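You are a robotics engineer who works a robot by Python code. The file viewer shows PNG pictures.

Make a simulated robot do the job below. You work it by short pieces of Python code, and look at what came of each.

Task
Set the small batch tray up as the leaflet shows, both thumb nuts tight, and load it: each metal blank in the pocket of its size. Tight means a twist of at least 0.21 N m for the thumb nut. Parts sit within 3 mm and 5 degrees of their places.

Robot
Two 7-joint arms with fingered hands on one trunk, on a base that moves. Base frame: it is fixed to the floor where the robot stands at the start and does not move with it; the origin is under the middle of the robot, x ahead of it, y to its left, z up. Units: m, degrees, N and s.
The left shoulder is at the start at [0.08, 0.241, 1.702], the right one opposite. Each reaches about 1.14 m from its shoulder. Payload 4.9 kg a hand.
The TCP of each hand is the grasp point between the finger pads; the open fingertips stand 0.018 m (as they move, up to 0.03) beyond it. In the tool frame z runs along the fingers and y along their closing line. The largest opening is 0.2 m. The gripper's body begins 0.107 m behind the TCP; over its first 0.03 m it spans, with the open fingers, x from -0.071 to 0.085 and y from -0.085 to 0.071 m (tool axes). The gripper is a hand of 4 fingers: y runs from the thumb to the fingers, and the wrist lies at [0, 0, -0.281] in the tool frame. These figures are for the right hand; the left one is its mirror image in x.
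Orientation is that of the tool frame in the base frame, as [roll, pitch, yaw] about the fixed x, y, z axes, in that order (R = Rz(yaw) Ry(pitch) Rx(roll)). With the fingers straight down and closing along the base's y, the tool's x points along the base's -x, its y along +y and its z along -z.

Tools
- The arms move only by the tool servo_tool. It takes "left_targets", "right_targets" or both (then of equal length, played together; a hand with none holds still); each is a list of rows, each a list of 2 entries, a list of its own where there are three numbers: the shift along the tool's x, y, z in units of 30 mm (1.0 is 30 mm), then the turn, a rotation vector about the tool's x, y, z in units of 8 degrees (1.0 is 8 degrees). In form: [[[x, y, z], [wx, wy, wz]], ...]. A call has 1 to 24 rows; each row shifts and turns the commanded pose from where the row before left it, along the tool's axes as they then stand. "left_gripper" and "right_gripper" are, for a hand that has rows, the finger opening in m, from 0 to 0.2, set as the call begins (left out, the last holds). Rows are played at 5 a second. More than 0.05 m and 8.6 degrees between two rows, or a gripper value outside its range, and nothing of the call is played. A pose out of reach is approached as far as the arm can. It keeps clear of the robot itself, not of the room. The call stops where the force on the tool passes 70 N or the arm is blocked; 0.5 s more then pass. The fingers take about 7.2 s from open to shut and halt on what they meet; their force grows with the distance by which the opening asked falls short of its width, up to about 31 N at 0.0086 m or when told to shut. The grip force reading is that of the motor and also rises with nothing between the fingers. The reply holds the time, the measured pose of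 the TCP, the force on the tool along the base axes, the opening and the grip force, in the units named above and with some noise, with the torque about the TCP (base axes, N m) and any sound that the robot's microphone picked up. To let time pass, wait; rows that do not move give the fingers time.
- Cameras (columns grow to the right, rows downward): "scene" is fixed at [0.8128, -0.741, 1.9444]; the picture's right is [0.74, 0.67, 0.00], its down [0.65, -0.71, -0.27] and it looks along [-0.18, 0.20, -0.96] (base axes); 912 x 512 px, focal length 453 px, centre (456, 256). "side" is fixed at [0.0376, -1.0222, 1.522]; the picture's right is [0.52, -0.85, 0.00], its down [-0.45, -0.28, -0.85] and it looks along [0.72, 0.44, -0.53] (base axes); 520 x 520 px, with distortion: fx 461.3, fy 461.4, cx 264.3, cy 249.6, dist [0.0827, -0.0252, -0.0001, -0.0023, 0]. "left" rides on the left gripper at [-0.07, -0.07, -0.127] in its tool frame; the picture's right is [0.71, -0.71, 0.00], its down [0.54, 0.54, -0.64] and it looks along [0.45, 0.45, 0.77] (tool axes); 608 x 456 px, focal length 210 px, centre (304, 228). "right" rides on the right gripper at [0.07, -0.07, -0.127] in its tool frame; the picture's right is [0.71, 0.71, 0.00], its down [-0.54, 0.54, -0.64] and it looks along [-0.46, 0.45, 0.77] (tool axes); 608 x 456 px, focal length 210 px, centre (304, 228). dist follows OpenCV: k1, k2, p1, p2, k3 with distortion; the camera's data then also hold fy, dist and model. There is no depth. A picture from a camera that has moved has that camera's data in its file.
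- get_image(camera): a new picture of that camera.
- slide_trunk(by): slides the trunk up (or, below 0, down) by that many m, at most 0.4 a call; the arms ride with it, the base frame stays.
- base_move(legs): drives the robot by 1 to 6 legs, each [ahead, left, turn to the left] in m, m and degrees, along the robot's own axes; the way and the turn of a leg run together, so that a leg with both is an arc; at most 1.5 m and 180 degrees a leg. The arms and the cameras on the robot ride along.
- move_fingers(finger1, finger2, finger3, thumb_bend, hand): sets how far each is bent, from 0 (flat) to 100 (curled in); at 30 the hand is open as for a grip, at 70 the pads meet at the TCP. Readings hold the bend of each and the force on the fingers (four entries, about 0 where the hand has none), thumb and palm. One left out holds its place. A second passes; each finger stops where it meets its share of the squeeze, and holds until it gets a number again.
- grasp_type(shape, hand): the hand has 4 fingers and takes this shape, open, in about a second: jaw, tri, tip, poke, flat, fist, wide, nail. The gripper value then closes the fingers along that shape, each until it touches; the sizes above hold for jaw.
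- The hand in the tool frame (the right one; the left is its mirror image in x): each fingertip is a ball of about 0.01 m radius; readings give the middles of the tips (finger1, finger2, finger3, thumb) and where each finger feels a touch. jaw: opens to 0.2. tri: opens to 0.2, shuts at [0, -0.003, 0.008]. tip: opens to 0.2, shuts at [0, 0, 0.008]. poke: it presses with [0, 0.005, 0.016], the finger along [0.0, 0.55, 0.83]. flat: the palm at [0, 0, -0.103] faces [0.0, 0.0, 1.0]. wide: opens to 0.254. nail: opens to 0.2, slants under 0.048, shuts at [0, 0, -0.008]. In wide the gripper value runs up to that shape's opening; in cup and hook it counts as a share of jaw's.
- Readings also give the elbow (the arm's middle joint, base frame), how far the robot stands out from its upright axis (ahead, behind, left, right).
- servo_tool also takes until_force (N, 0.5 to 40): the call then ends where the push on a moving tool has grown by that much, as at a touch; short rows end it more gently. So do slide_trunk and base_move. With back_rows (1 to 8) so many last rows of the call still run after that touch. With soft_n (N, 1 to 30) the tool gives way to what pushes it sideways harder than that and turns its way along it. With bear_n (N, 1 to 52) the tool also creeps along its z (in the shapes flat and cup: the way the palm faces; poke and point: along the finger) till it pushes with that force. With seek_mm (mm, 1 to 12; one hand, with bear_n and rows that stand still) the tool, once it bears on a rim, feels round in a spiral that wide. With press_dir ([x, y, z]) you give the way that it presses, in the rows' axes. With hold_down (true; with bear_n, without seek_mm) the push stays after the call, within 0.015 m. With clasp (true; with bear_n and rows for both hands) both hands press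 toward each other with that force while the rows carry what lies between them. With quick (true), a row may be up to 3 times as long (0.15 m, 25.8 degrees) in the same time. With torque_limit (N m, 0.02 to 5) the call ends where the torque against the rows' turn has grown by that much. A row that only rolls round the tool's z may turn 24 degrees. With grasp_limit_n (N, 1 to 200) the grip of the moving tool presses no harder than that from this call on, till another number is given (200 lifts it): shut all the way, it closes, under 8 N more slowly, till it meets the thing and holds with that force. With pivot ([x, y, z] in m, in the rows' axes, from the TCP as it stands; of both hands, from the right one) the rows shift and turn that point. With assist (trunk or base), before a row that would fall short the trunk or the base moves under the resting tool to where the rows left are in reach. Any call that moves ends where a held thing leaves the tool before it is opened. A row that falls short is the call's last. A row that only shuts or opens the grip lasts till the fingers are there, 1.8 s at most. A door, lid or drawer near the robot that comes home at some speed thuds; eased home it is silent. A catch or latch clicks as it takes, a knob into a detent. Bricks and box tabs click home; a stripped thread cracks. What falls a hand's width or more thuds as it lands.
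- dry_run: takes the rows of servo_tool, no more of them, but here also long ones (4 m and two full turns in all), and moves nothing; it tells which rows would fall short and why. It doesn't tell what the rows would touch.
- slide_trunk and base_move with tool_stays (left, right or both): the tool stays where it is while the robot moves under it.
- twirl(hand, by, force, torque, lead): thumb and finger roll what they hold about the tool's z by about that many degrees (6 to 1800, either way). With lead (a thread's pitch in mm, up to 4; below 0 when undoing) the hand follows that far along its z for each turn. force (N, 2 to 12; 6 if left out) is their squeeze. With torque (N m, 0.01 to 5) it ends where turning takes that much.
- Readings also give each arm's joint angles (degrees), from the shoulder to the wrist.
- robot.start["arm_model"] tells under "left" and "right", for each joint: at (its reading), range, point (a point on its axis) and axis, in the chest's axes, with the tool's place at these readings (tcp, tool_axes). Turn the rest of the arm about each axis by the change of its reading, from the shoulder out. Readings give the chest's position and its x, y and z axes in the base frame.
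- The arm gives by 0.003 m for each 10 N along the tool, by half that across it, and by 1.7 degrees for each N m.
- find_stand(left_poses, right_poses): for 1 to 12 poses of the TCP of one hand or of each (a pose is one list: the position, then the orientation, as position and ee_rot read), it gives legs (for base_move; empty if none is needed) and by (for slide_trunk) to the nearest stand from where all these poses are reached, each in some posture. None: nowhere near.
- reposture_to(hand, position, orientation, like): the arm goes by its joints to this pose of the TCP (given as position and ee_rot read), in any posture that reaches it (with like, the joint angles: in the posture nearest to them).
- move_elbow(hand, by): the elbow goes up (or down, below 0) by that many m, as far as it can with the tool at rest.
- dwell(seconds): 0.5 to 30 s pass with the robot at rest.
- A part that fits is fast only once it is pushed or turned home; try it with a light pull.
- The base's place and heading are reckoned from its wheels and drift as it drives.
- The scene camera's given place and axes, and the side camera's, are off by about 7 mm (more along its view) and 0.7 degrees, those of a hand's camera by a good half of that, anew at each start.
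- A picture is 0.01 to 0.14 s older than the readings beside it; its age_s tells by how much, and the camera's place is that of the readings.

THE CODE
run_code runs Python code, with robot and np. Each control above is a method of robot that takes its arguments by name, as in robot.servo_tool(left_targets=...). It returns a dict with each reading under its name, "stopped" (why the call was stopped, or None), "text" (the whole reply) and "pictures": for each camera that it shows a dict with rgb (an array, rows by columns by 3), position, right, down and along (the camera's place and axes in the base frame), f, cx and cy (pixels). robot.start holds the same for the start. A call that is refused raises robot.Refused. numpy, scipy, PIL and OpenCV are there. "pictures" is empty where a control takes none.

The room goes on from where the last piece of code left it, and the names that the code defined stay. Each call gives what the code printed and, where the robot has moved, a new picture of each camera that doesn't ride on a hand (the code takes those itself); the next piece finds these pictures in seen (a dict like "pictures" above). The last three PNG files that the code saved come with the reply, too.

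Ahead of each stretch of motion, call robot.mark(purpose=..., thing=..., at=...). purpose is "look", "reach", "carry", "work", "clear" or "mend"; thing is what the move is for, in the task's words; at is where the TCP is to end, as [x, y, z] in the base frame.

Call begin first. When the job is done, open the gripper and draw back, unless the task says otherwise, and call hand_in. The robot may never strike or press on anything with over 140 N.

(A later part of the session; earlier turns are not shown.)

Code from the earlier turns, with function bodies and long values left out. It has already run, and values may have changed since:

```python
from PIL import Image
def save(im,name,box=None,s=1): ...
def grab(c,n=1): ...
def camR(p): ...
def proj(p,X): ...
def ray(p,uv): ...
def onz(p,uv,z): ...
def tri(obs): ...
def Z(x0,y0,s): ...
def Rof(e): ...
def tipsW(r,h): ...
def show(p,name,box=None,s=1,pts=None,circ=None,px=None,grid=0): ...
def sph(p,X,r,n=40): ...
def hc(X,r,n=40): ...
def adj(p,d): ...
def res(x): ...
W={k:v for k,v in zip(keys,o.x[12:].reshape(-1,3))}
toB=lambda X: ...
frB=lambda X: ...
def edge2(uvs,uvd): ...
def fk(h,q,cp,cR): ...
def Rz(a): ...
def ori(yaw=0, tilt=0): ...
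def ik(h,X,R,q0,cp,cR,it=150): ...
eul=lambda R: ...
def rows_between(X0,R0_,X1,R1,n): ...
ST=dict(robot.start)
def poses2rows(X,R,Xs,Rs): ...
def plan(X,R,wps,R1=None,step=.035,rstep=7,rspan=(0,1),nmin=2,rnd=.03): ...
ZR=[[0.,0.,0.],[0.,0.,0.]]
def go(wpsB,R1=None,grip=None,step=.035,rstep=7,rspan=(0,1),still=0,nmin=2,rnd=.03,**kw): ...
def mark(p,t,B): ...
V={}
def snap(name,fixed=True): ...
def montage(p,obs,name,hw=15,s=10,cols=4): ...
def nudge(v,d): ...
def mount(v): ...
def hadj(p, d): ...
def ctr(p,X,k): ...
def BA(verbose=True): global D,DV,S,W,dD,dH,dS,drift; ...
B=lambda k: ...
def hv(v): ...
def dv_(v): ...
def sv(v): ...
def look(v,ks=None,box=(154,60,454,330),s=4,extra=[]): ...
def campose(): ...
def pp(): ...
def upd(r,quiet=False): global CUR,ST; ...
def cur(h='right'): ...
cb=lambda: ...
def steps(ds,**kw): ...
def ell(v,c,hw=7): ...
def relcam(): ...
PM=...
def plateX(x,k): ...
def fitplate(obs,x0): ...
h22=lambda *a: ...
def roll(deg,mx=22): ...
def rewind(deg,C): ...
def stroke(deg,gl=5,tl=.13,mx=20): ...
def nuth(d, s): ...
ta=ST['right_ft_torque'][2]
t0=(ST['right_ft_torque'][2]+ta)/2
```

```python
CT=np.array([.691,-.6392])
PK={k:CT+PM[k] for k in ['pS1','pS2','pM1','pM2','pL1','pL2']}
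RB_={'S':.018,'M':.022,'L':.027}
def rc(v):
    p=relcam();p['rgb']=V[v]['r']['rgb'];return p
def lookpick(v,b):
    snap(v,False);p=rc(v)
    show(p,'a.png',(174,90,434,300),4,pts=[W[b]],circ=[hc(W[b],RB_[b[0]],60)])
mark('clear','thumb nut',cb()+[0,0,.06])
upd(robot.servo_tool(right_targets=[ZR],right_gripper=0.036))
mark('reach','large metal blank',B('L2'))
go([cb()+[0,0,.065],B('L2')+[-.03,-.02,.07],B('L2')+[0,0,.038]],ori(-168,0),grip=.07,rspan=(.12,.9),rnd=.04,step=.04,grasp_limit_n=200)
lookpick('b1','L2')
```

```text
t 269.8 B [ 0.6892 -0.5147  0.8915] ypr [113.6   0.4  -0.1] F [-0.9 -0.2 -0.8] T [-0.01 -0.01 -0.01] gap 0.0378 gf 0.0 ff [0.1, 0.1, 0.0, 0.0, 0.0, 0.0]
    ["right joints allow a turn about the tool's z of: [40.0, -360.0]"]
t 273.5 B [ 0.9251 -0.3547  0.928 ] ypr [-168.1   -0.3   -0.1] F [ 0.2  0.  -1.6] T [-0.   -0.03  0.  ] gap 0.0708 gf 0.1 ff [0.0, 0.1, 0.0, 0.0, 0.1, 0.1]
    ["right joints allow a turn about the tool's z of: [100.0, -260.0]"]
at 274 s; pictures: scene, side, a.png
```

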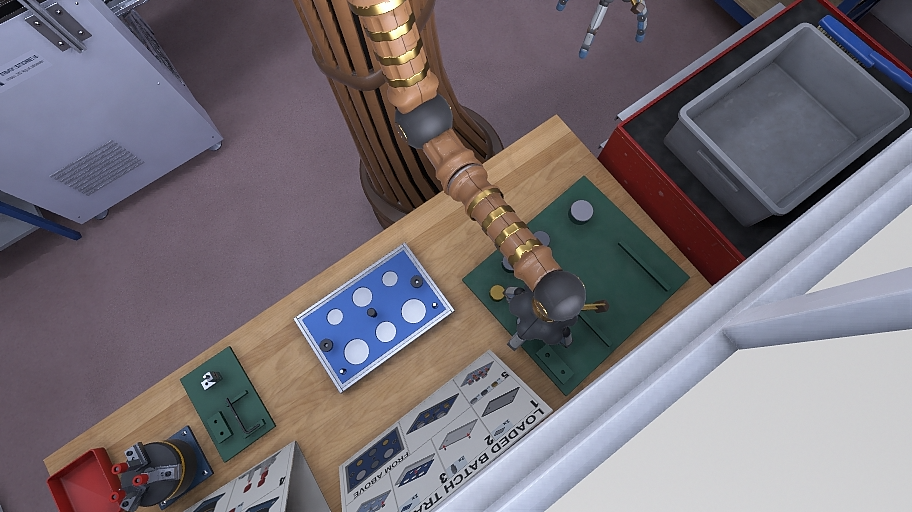

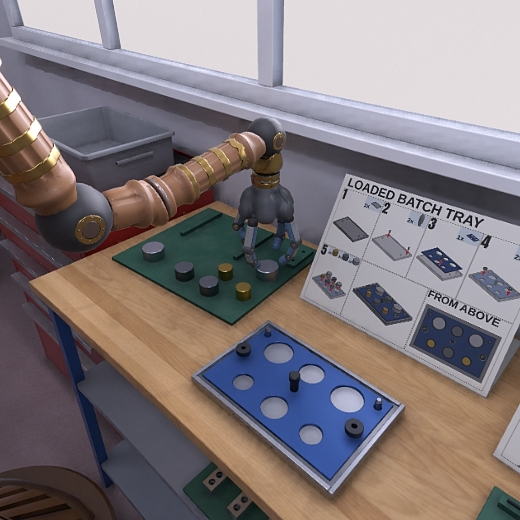

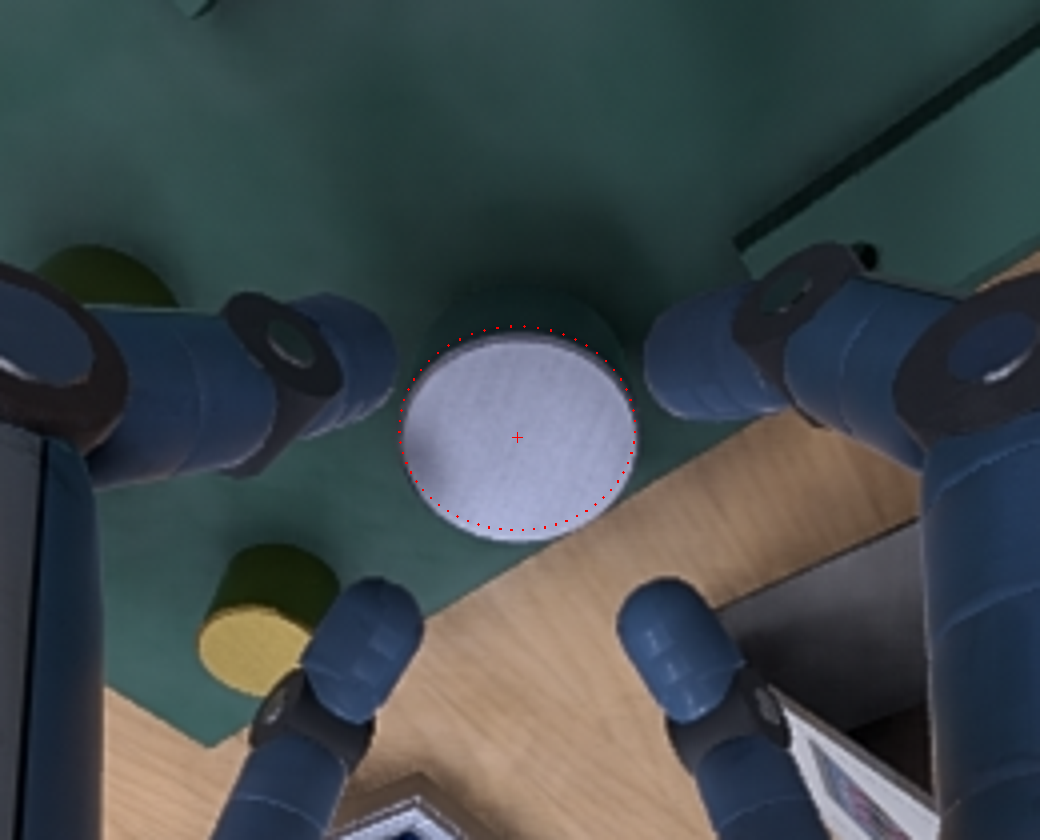

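```python
OFF=np.array([-.0015,-.0015,0])
def inhand():
    T=np.array(ST['right_touch'],float)
    A=np.c_[2*T[:,:2],np.ones(4)];s=np.linalg.lstsq(A,(T[:,:2]**2).sum(1),rcond=None)[0]
    return np.r_[s[:2],.008],np.sqrt(s[2]+s[0]**2+s[1]**2)
def pick(b,yaw):
    global GZ
    g=np.r_[(B(b)+OFF)[:2],.888]
    r=go([g+[0,0,.024],g],ori(yaw,0),step=.012,until_force=6)
    assert cb()[2]<.893
    upd(robot.servo_tool(right_targets=[ZR],right_gripper=0.0,grasp_limit_n=18))
    GZ=cb()[2];ff=ST['right_finger forces'];assert min(ff[0],ff[1],ff[2],ff[4])>4
    print('in hand',inhand())
RP={'S':.0198,'M':.0243,'L':.030}
def carry(b,pk,yaw,v,name,via=None):
    tg=np.r_[PK[pk],GZ+.0067];mark('carry',name,tg)
    go([np.r_[cb()[:2],.962]]+(via or [])+[np.r_[tg[:2],.962],tg+[0,0,.022]],ori(yaw,0),rspan=(.15,.85),rnd=.035,step=.04,still=1)
    lookpocket(v,b)
def lookpocket(v,b):
    c,r=inhand();print('in hand',c,r,'centre',toB(cur()[0]+cur()[1]@c))
    snap(v);p=rc(v)
    show(p,'a.png',(124,40,484,320),3.6,circ=[hc(frB(np.r_[PK[k],.870]),RP[k[1]],60) for k in PK]+[hc(cur()[0]+cur()[1]@np.r_[c[:2],GZ-.889],RB_[b[0]],30)])
pick('L2',-168)
carry('L2','pL2',-168,'b2','large metal blank',via=[[.82,-.41,.962]])
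print(PK['pL2'])
```

```text
t 275.6 B [ 0.9223 -0.3605  0.8867] ypr [-168.1   -0.1    0.1] F [ 0.8 -0.   0.2] T [ 0.   -0.02 -0.02] gap 0.0708 gf 0.1 ff [0.0, 0.1, 0.1, 0.0, 0.1, 0.0]
    ["right joints allow a turn about the tool's z of: [100.0, -250.0]"]
t 277.6 B [ 0.9216 -0.3606  0.8859] ypr [-168.    -0.1    0.2] F [ 0.  -0.2 -0.4] T [0.04 0.01 0.03] gap 0.0529 gf 17.9 ff [16.1, 16.0, 15.4, 0.1, 16.6, 0.0]
    ['right_touch: [[0.0279, -0.0008, 0.0089], [0.0012, 0.0265, 0.007], [-0.0269, 0.0004, 0.0078], [-0.0012, -0.0287, 0.007]]', "right joints allow a turn about the tool's z of: [100.0, -250.0]"]
in hand (array([ 0.0005, -0.0011,  0.008 ]), np.float64(0.027526384726139247))
t 280.4 B [ 0.7416 -0.5603  0.9148] ypr [-168.1    0.2    0. ] F [ 0.7 -0.6 -1.9] T [ 0.   -0.02 -0.04] gap 0.0529 gf 17.3 ff [15.9, 15.5, 16.0, 0.1, 17.0, 0.0]
    ['right_touch: [[0.0275, -0.001, 0.007], [0.002, 0.0255, 0.0072], [-0.0272, 0.0018, 0.008], [-0.0002, -0.0293, 0.0067]]', "right joints allow a turn about the tool's z of: [120.0, -220.0]"]
in hand [ 0.     -0.0019  0.008 ] 0.02745761576884871 centre [ 0.7412 -0.5585  0.9068]
[ 0.741  -0.5592]
at 280 s; pictures: scene, side, a.png
```

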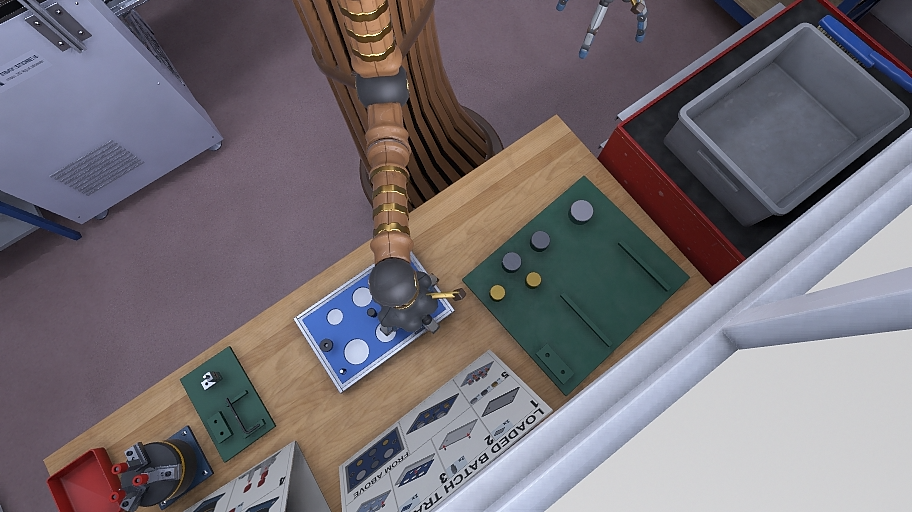

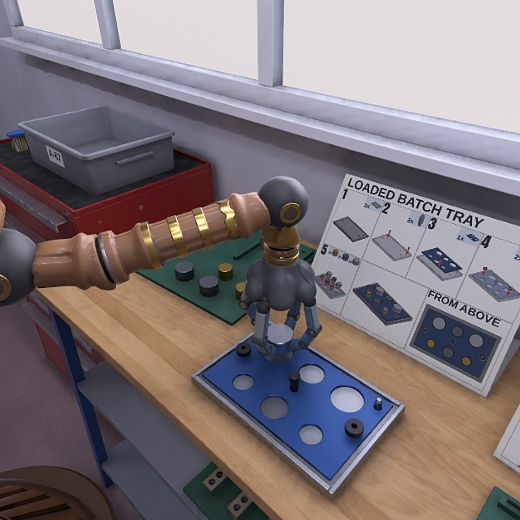

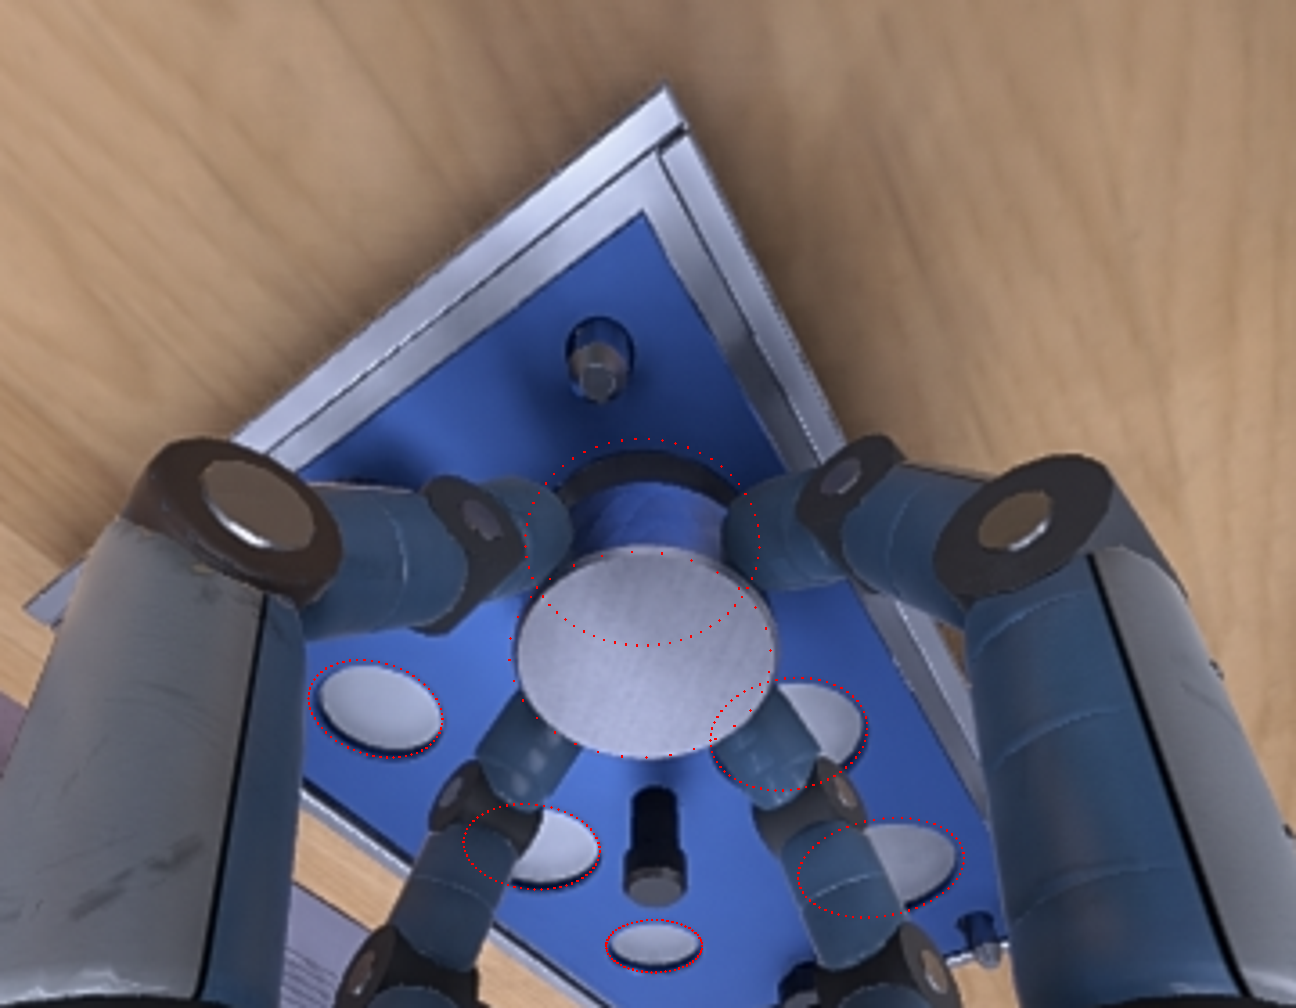

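```python
def lower(pk,corr=(0,0)):
    c,r=inhand();e=PK[pk]+corr-toB(cur()[0]+cur()[1]@c)[:2];h=cb()[2]-(GZ+.0067)
    steps([[e[0],e[1],-(h-.009)/3]]+[[0,0,-(h-.009)/3]]*2+[[0,0,-.002]]*7,until_force=5)
    print('height over floor seat',cb()[2]-(GZ+.0067))
lower('pL2',(-.0004,-.0006))
lookpocket('b3','L2')
show(dv_('b3'),'b.png',(230,300,330,390),9)
```

```text
t 282.8 B [ 0.7407 -0.5607  0.8917] ypr [-168.2    0.1    0.1] F [ 0.  -3.1  1.6] T [-0.   -0.04  0.  ] gap 0.053 gf 17.9 ff [16.7, 16.3, 16.3, 0.0, 17.4, 0.1]
    ['right_touch: [[0.0283, -0.0014, 0.0071], [0.0004, 0.0265, 0.0072], [-0.0269, 0.0008, 0.0083], [-0.0012, -0.0297, 0.0077]]', "right joints allow a turn about the tool's z of: [120.0, -220.0]"]
height over floor seat -0.0009538436941662898
in hand [ 0.0006 -0.0016  0.008 ] 0.027893542234999354 centre [ 0.7409 -0.559   0.8837]
at 283 s; pictures: scene, side, a.png, b.png
```

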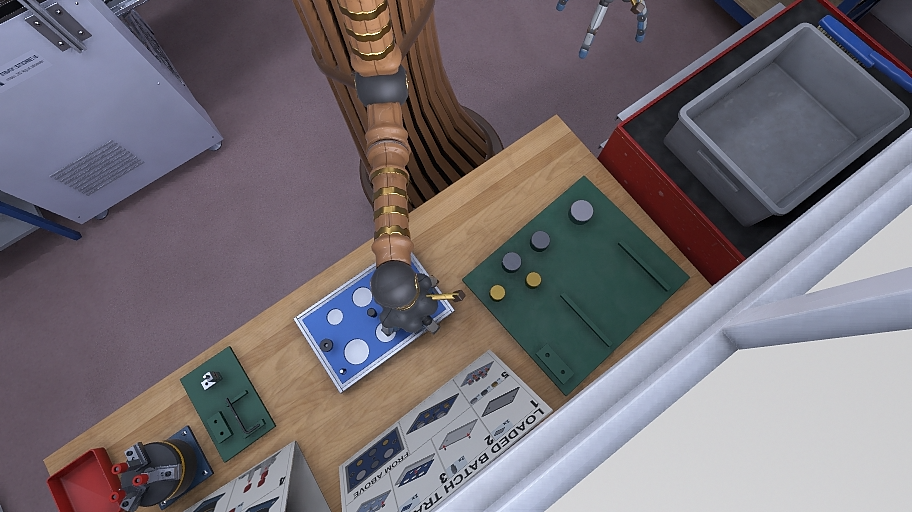

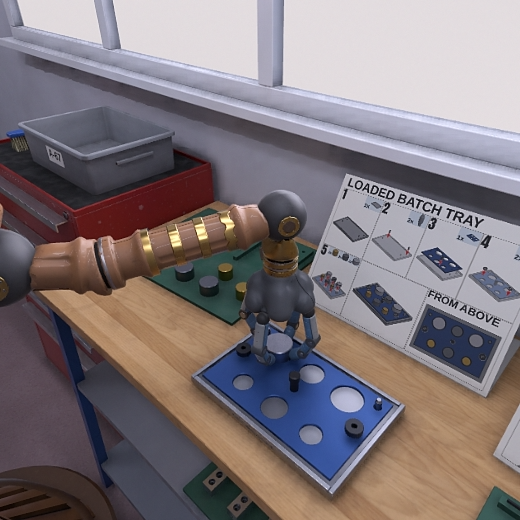

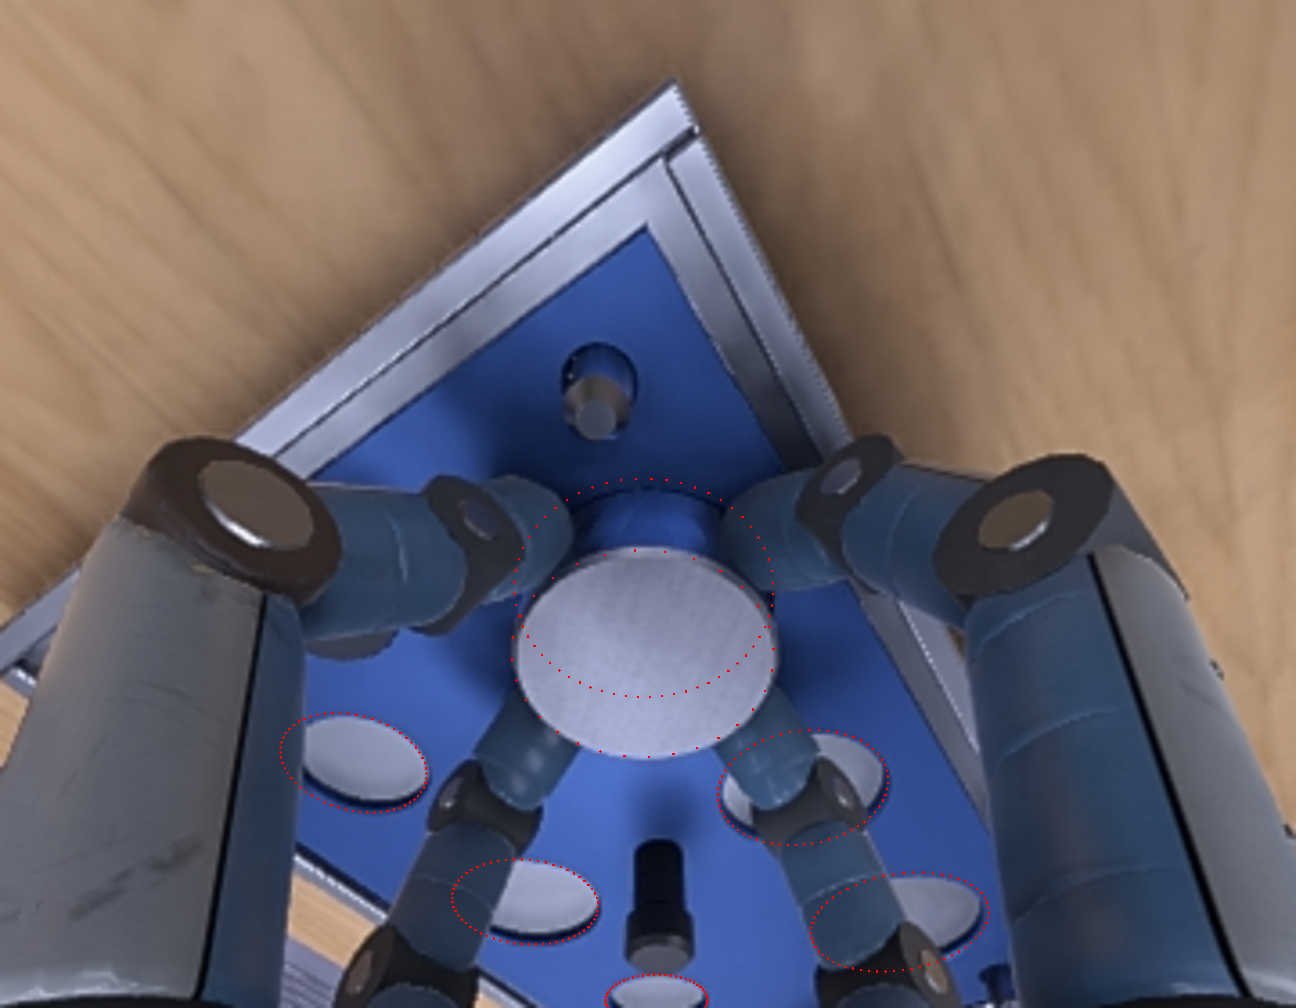

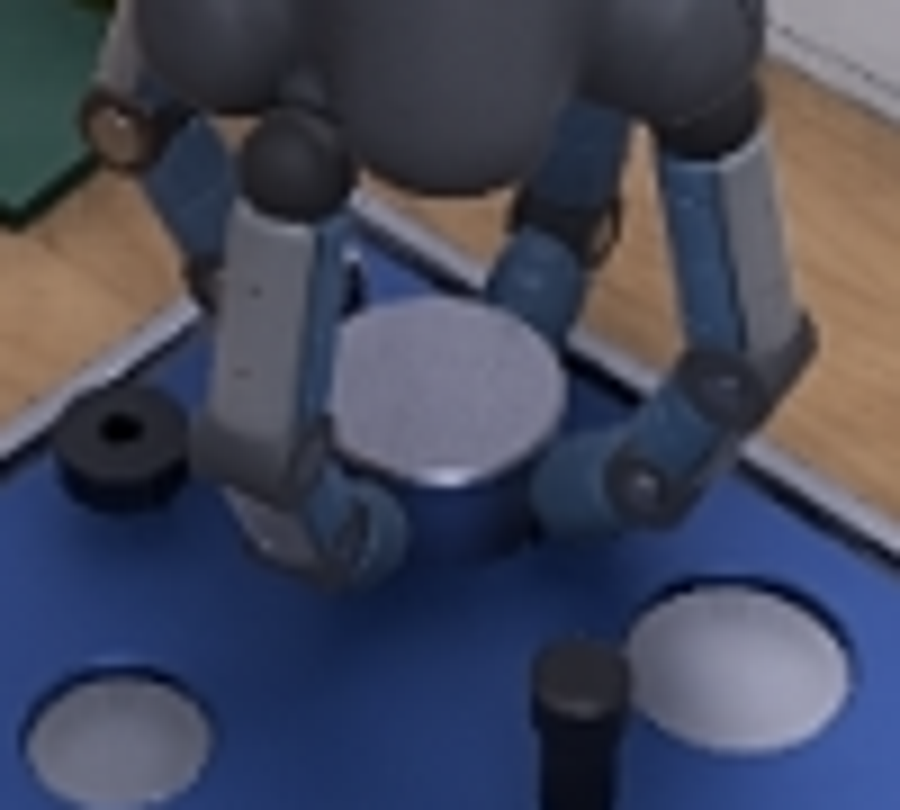

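```python
def release_and_reach(op,b,yaw,grip,name,prev):
    mark('clear',prev,cb()+[0,0,.06])
    upd(robot.servo_tool(right_targets=[ZR],right_gripper=op,grasp_limit_n=200))
    mark('reach',name,B(b))
    t=B(b)+OFF
    go([np.r_[cb()[:2],.955],np.r_[t[:2],.955],t+[0,0,.034]],ori(yaw,0),grip=grip,rspan=(.15,.85),rnd=.035,step=.04)
def pick(b,yaw):
    global GZ
    g=np.r_[(B(b)+OFF)[:2],.889]
    r=go([g+[0,0,.022],g],ori(yaw,0),step=.012,until_force=6)
    assert cb()[2]<.893
    upd(robot.servo_tool(right_targets=[ZR],right_gripper=0.0,grasp_limit_n=18))
    GZ=cb()[2];ff=ST['right_finger forces'];assert min(ff[0],ff[1],ff[2],ff[4])>4
    print('in hand',inhand())
RP={'S':.0192,'M':.0235,'L':.029}
release_and_reach(.068,'L1',180,.068,'large metal blank','large metal blank')
lookpick('b4','L1');Image.open('a.png').save('c.png')
pick('L1',180)
carry('L1','pL1',168,'b5','large metal blank')
print(PK['pL1'])
```

```text
t 284.9 B [ 0.7406 -0.5609  0.8914] ypr [-168.1    0.2    0. ] F [-0.1 -0.5  1.4] T [0.03 0.01 0.02] gap 0.0678 gf 0.1 ff [1.1, 0.2, 0.5, 0.0, 0.0, 0.0]
    ['right_touch: [[0.0419, 0.0016, 0.0187], -, [-0.0417, -0.0002, 0.0204], -]', "right joints allow a turn about the tool's z of: [120.0, -220.0]"]
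t 289.1 B [ 0.7846 -0.0831  0.9176] ypr [179.9  -0.    0. ] F [-0.1  0.8 -0.1] T [ 0.02 -0.03  0.01] gap 0.0686 gf 0.0 ff [0.1, 0.1, 0.0, 0.0, 0.0, 0.1]
    ["right joints allow a turn about the tool's z of: [50.0, -290.0]"]
t 290.7 B [ 0.7856 -0.0861  0.8888] ypr [179.9   0.1  -0.1] F [-0.7  0.7 -0.4] T [ 0.03 -0.   -0.01] gap 0.0686 gf 0.1 ff [0.0, 0.1, 0.0, 0.1, 0.0, 0.0]
    ["right joints allow a turn about the tool's z of: [50.0, -290.0]"]
t 292.2 B [ 0.7855 -0.0862  0.8883] ypr [179.9   0.1  -0.1] F [ 0.6 -0.1 -0.4] T [ 0.01 -0.02 -0.03] gap 0.0514 gf 18.0 ff [15.1, 15.3, 16.3, 0.0, 15.7, 0.0]
    ['right_touch: [[0.0269, 0.0007, 0.0077], [0.0003, 0.0273, 0.0079], [-0.0284, 0.0003, 0.0079], [0.0002, -0.0285, 0.0081]]', "right joints allow a turn about the tool's z of: [50.0, -290.0]"]
in hand (array([-0.0007, -0.0006,  0.008 ]), np.float64(0.02779538815967051))
t 297.4 B [ 0.7426 -0.7183  0.9175] ypr [168.    0.2   0.1] F [ 0.3 -0.3 -1.5] T [-0.01 -0.02 -0.03] gap 0.0512 gf 18.2 ff [15.1, 15.4, 16.4, 0.0, 16.0, 0.0]
    ['right_touch: [[0.0272, -0.0006, 0.0067], [-0.0002, 0.027, 0.0078], [-0.0281, 0.0006, 0.0079], [0.0, -0.0277, 0.0082]]', "right joints allow a turn about the tool's z of: [120.0, -230.0]"]
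in hand [-0.0005 -0.0003  0.008 ] 0.027506057549473332 centre [ 0.7422 -0.7179  0.9095]
[ 0.741  -0.7192]
at 297 s; pictures: scene, side, c.png, a.png
```

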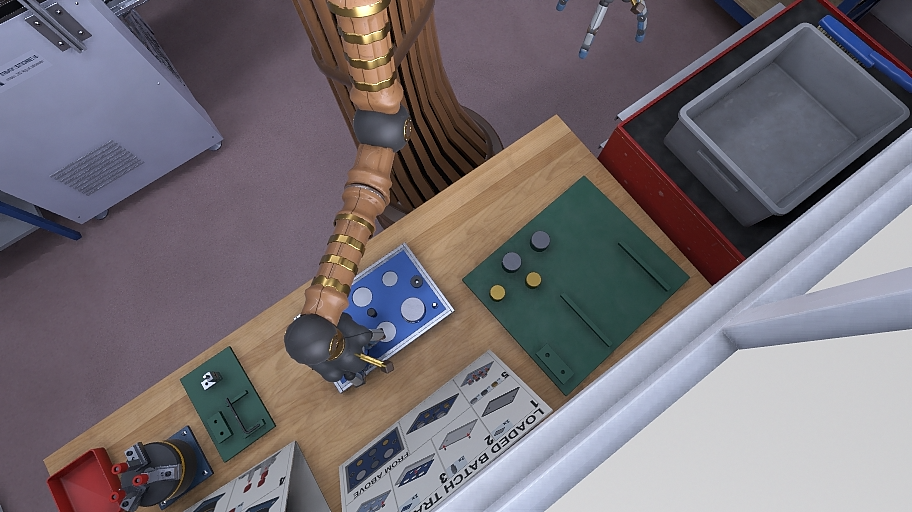

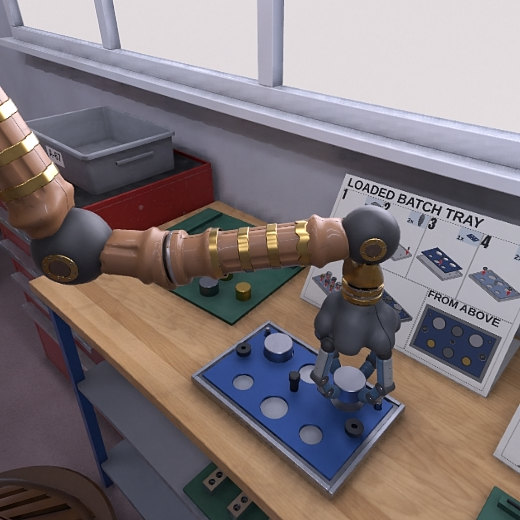

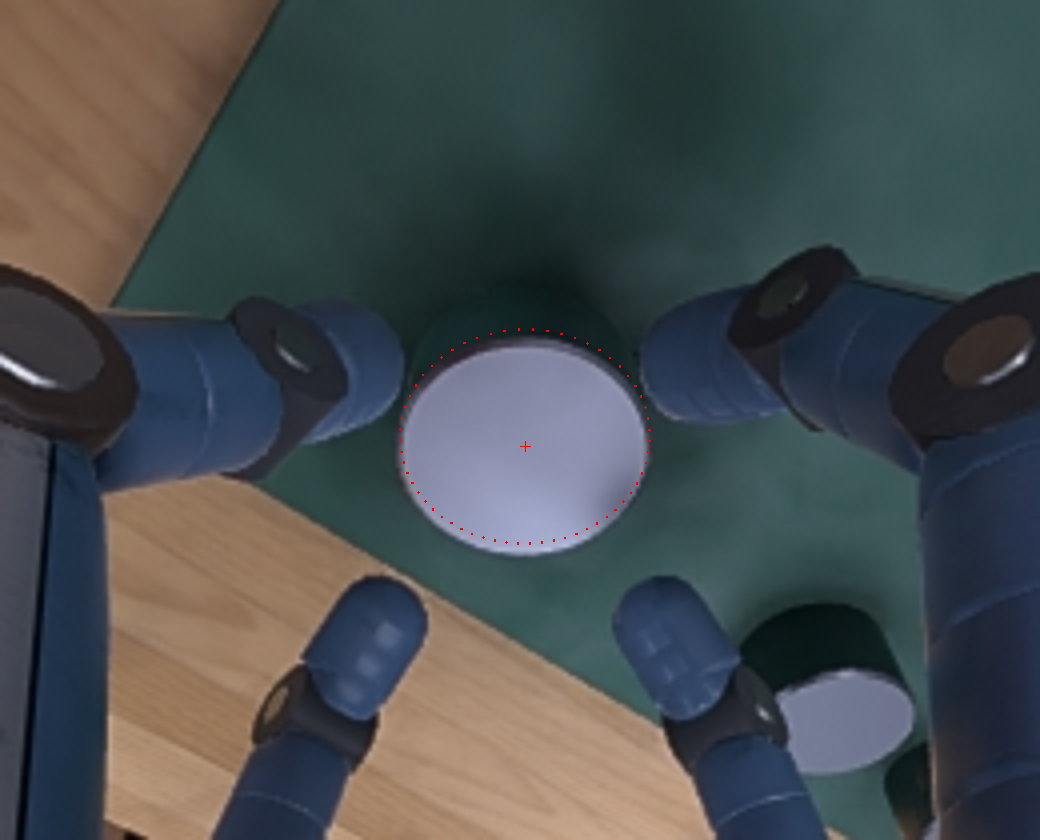

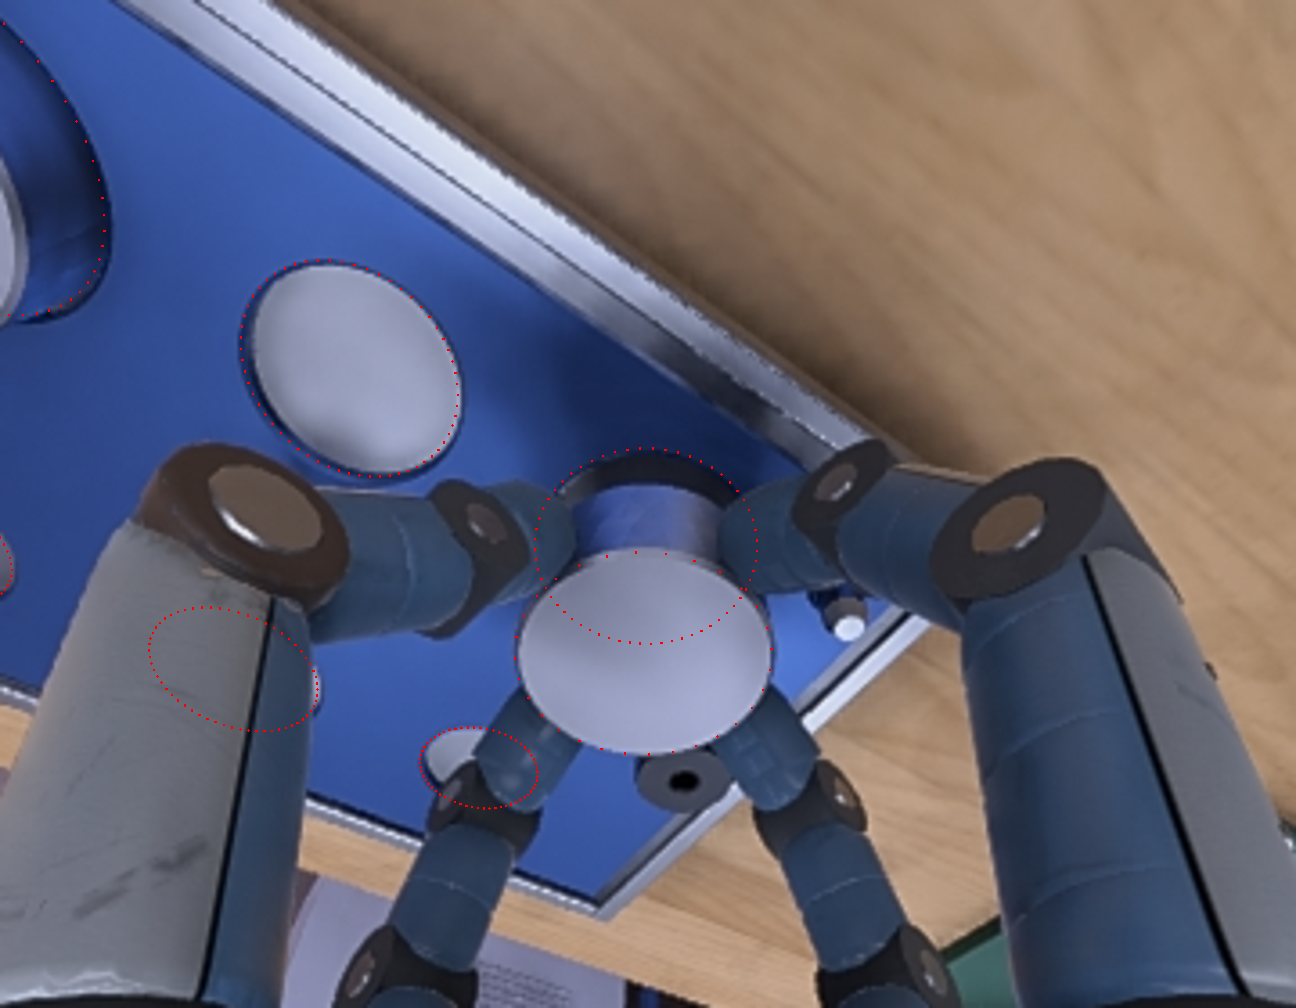

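```python
lower('pL1',(-.0002,-.0008))
assert cb()[2]-(GZ+.0067)<.0018
release_and_reach(.066,'S2',-170,.05,'small metal blank','large metal blank')
lookpick('b6','S2');Image.open('a.png').save('c.png')
pick('S2',-170)
carry('S2','pS1',-170,'b7','small metal blank')
print(PK['pS1'])
```

```text
t 300.1 B [ 0.742  -0.7206  0.8952] ypr [168.1   0.3   0.1] F [-1.2  0.4 -2. ] T [0.05 0.02 0.  ] gap 0.0516 gf 17.6 ff [15.1, 16.5, 17.1, 0.0, 18.5, 0.0]
    ['right_touch: [[0.027, -0.0002, 0.0067], [-0.0006, 0.0269, 0.0072], [-0.0272, -0.0009, 0.0083], [-0.0003, -0.028, 0.0083]]', "right joints allow a turn about the tool's z of: [120.0, -230.0]", "stopped in row 10 (right hand): the force on the tool changed by as much as was asked; the commanded pose now lies on the row's line, as far along as the tool got"]
height over floor seat 0.00020297509398892188
t 301.3 B [ 0.7421 -0.7211  0.8939] ypr [168.    0.1   0. ] F [0.6 0.3 0.4] T [0.05 0.02 0.03] gap 0.0657 gf 0.0 ff [0.0, 0.0, 0.0, 0.1, 0.1, 0.1]
    ["right joints allow a turn about the tool's z of: [120.0, -230.0]"]
t 304.5 B [ 0.823  -0.3737  0.9231] ypr [-170.    -0.2   -0.1] F [-0.1 -0.3 -0.7] T [-0.02  0.03  0.02] gap 0.0485 gf 0.0 ff [0.0, 0.1, 0.1, 0.1, 0.1, 0.0]
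    ["right joints allow a turn about the tool's z of: [90.0, -240.0]"]
t 306.3 B [ 0.8255 -0.3761  0.8872] ypr [-170.    -0.2   -0.2] F [ 0.   0.3 -0.1] T [-0.01 -0.01 -0.01] gap 0.0485 gf 0.0 ff [0.0, 0.0, 0.1, 0.0, 0.0, 0.1]
    ["right joints allow a turn about the tool's z of: [90.0, -240.0]"]
t 307.7 B [ 0.8253 -0.3751  0.8869] ypr [-170.     0.3    0.2] F [-0.4  0.5 -0.9] T [-0.01 -0.03 -0.01] gap 0.0294 gf 12.4 ff [10.2, 12.2, 10.9, 0.0, 13.3, 0.0]
    ['right_touch: [[0.0169, 0.0004, 0.0076], [-0.0008, 0.0186, 0.0087], [-0.018, 0.0012, 0.0077], [0.0001, -0.0155, 0.0083]]', "right joints allow a turn about the tool's z of: [90.0, -240.0]"]
in hand (array([-0.0005,  0.0015,  0.008 ]), np.float64(0.01726475959221281))
t 311.0 B [ 0.6447 -0.7199  0.9165] ypr [-169.9   -0.1   -0.2] F [ 0.8 -0.4 -2.4] T [0. 0. 0.] gap 0.0288 gf 18.2 ff [15.0, 16.9, 15.8, 0.0, 18.0, 0.0]
    ['right_touch: [[0.0169, 0.0003, 0.0078], [-0.0002, 0.0197, 0.0084], [-0.0178, 0.0015, 0.0078], [-0.0001, -0.0159, 0.0075]]', "right joints allow a turn about the tool's z of: [140.0, -190.0]"]
in hand [-0.0004  0.0019  0.008 ] 0.01759711217732756 centre [ 0.6447 -0.7219  0.9085]
[ 0.643  -0.7172]
at 311 s; pictures: scene, side, c.png, a.png
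```

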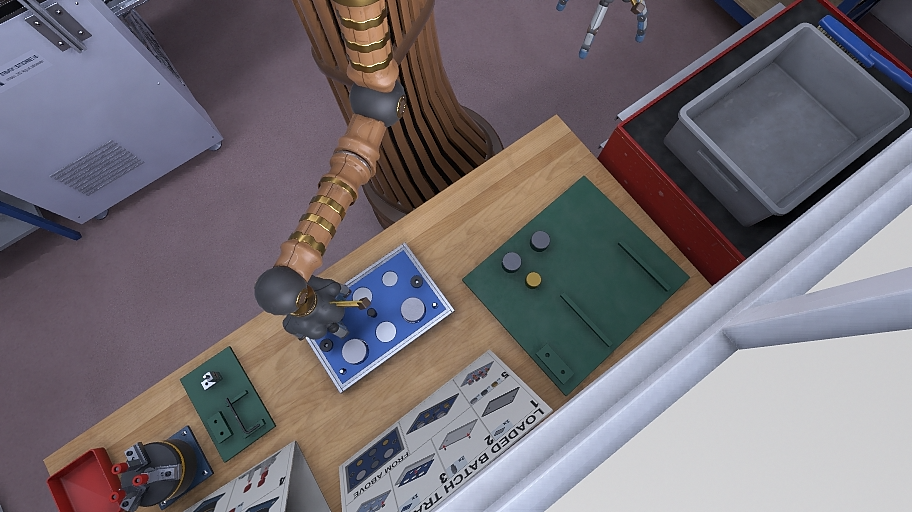

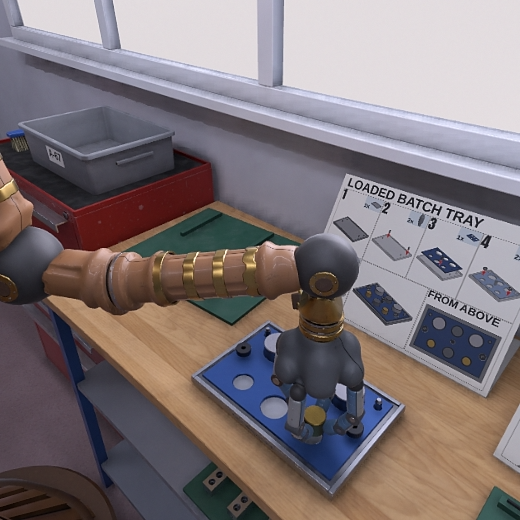

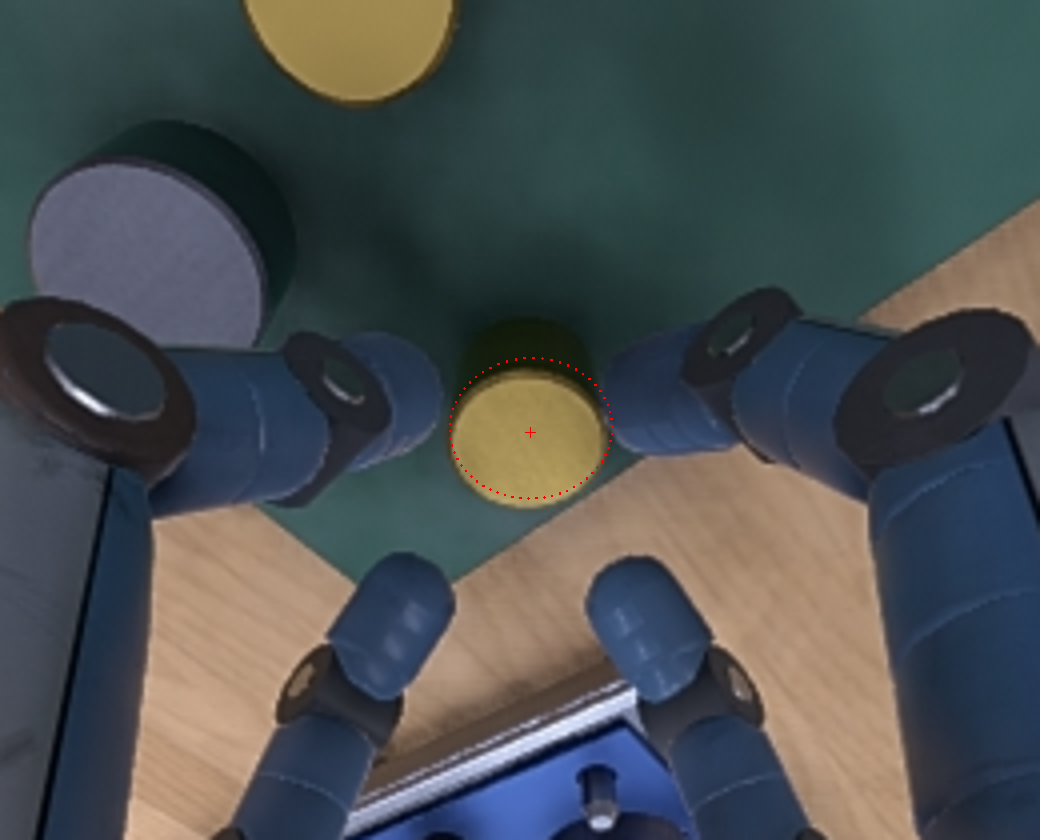

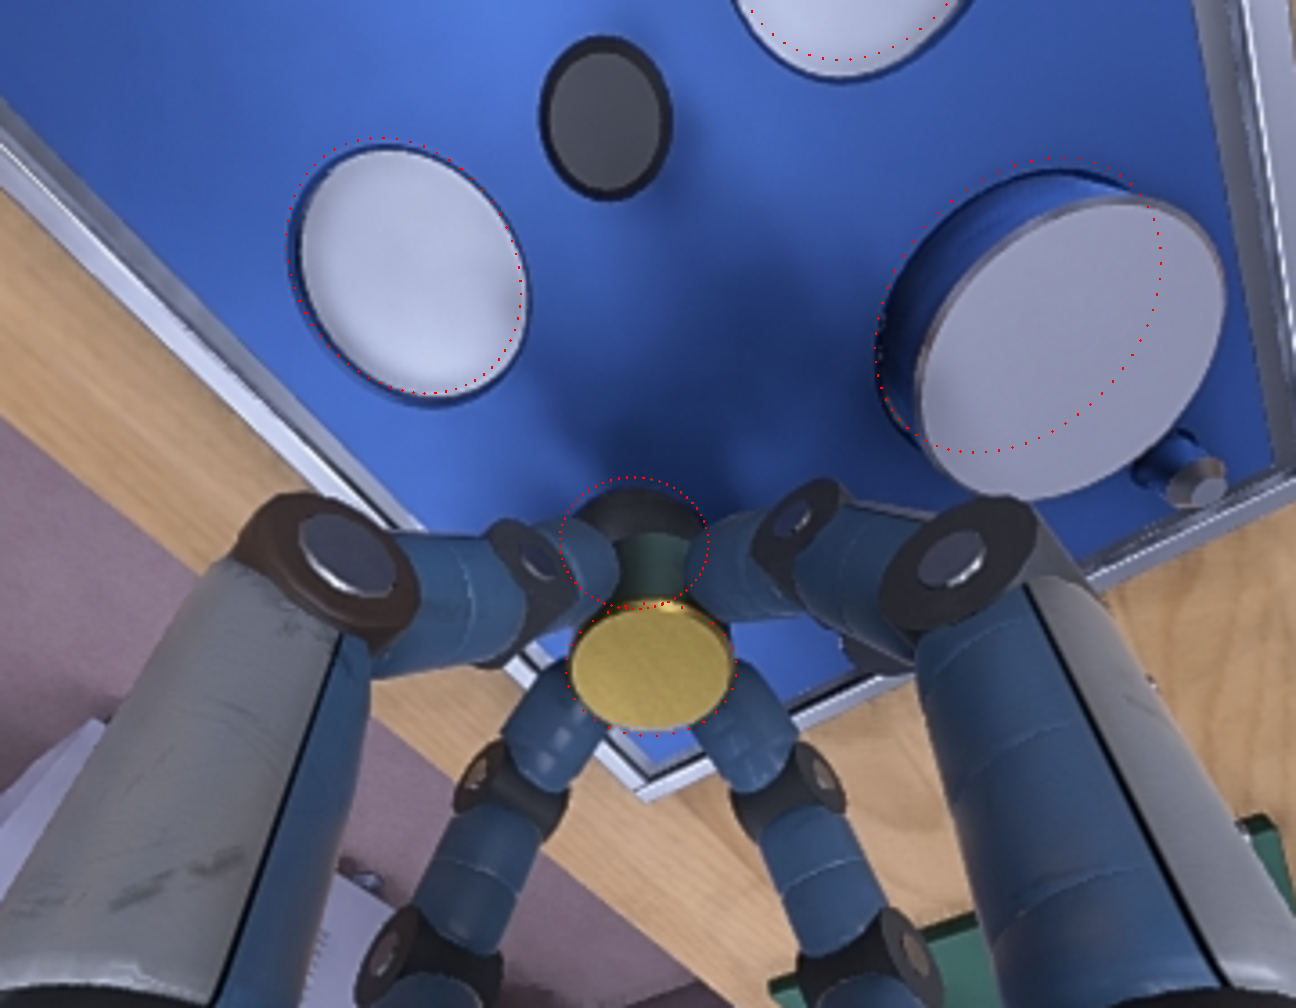

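```python
lower('pS1',(-.0003,-.0022))
assert cb()[2]-(GZ+.0067)<.0018
release_and_reach(.047,'M2',-125,.058,'medium metal blank','small metal blank')
lookpick('b8','M2');Image.open('a.png').save('c.png')
pick('M2',-125)
carry('M2','pM2',-135,'b9','medium metal blank')
print(PK['pM2'])
```

```text
t 313.6 B [ 0.6424 -0.7161  0.8941] ypr [-169.9   -0.    -0.2] F [-0.5  0.1 -1.6] T [0.   0.03 0.  ] gap 0.0289 gf 18.3 ff [14.2, 17.1, 17.3, 0.0, 18.8, 0.0]
    ['right_touch: [[0.0166, -0.0001, 0.0082], [0.0006, 0.0191, 0.0084], [-0.0184, 0.0007, 0.0078], [-0.0004, -0.0172, 0.0083]]', "right joints allow a turn about the tool's z of: [140.0, -190.0]", "stopped in row 10 (right hand): the force on the tool changed by as much as was asked; the commanded pose now lies on the row's line, as far along as the tool got"]
height over floor seat 0.0004913663405138324
t 314.7 B [ 0.6422 -0.7167  0.8941] ypr [-169.9   -0.1   -0.2] F [-0.4 -0.3 -0.2] T [-0.01  0.02  0.  ] gap 0.0479 gf 0.1 ff [0.1, 0.1, 0.1, 0.0, 0.0, 0.1]
    ["right joints allow a turn about the tool's z of: [140.0, -190.0]"]
t 318.8 B [ 0.7842 -0.3034  0.923 ] ypr [-125.3   -0.     0.2] F [-0.2 -1.4 -0.2] T [-0.01  0.02 -0.02] gap 0.0582 gf 0.0 ff [0.0, 0.0, 0.0, 0.0, 0.0, 0.0]
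    ["right joints allow a turn about the tool's z of: [130.0, -210.0]"]
t 320.8 B [ 0.7861 -0.3031  0.8884] ypr [-124.9   -0.1   -0. ] F [ 0.9 -0.  -0.1] T [ 0.01 -0.02  0.03] gap 0.0582 gf 0.1 ff [0.0, 0.0, 0.0, 0.1, 0.0, 0.0]
    ["right joints allow a turn about the tool's z of: [130.0, -210.0]"]
t 322.9 B [ 0.7865 -0.3033  0.8887] ypr [-124.8   -0.    -0. ] F [-0.4  0.2 -0.4] T [0.01 0.02 0.  ] gap 0.044 gf 17.9 ff [14.0, 15.3, 14.3, 0.1, 15.4, 0.0]
    ['right_touch: [[0.0234, 0.0016, 0.0067], [-0.0014, 0.0219, 0.0072], [-0.0229, -0.0013, 0.0073], [0.0007, -0.0245, 0.0069]]', "right joints allow a turn about the tool's z of: [130.0, -210.0]"]
in hand (array([ 0.0003, -0.0013,  0.008 ]), np.float64(0.0232364330410492))
t 326.6 B [ 0.743  -0.6395  0.9171] ypr [-134.7   -0.1   -0.3] F [-0.2 -0.1 -3.1] T [ 0.01 -0.01 -0.01] gap 0.044 gf 17.8 ff [14.1, 16.0, 13.6, 0.0, 15.9, 0.0]
    ['right_touch: [[0.023, 0.0011, 0.0067], [-0.0007, 0.0212, 0.0072], [-0.0231, -0.0007, 0.0079], [0.0005, -0.0241, 0.0063]]', "right joints allow a turn about the tool's z of: [170.0, -170.0]"]
in hand [ 0.     -0.0014  0.008 ] 0.02289289192833685 centre [ 0.7421 -0.6386  0.9091]
[ 0.743  -0.6392]
at 327 s; pictures: scene, side, c.png, a.png
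```

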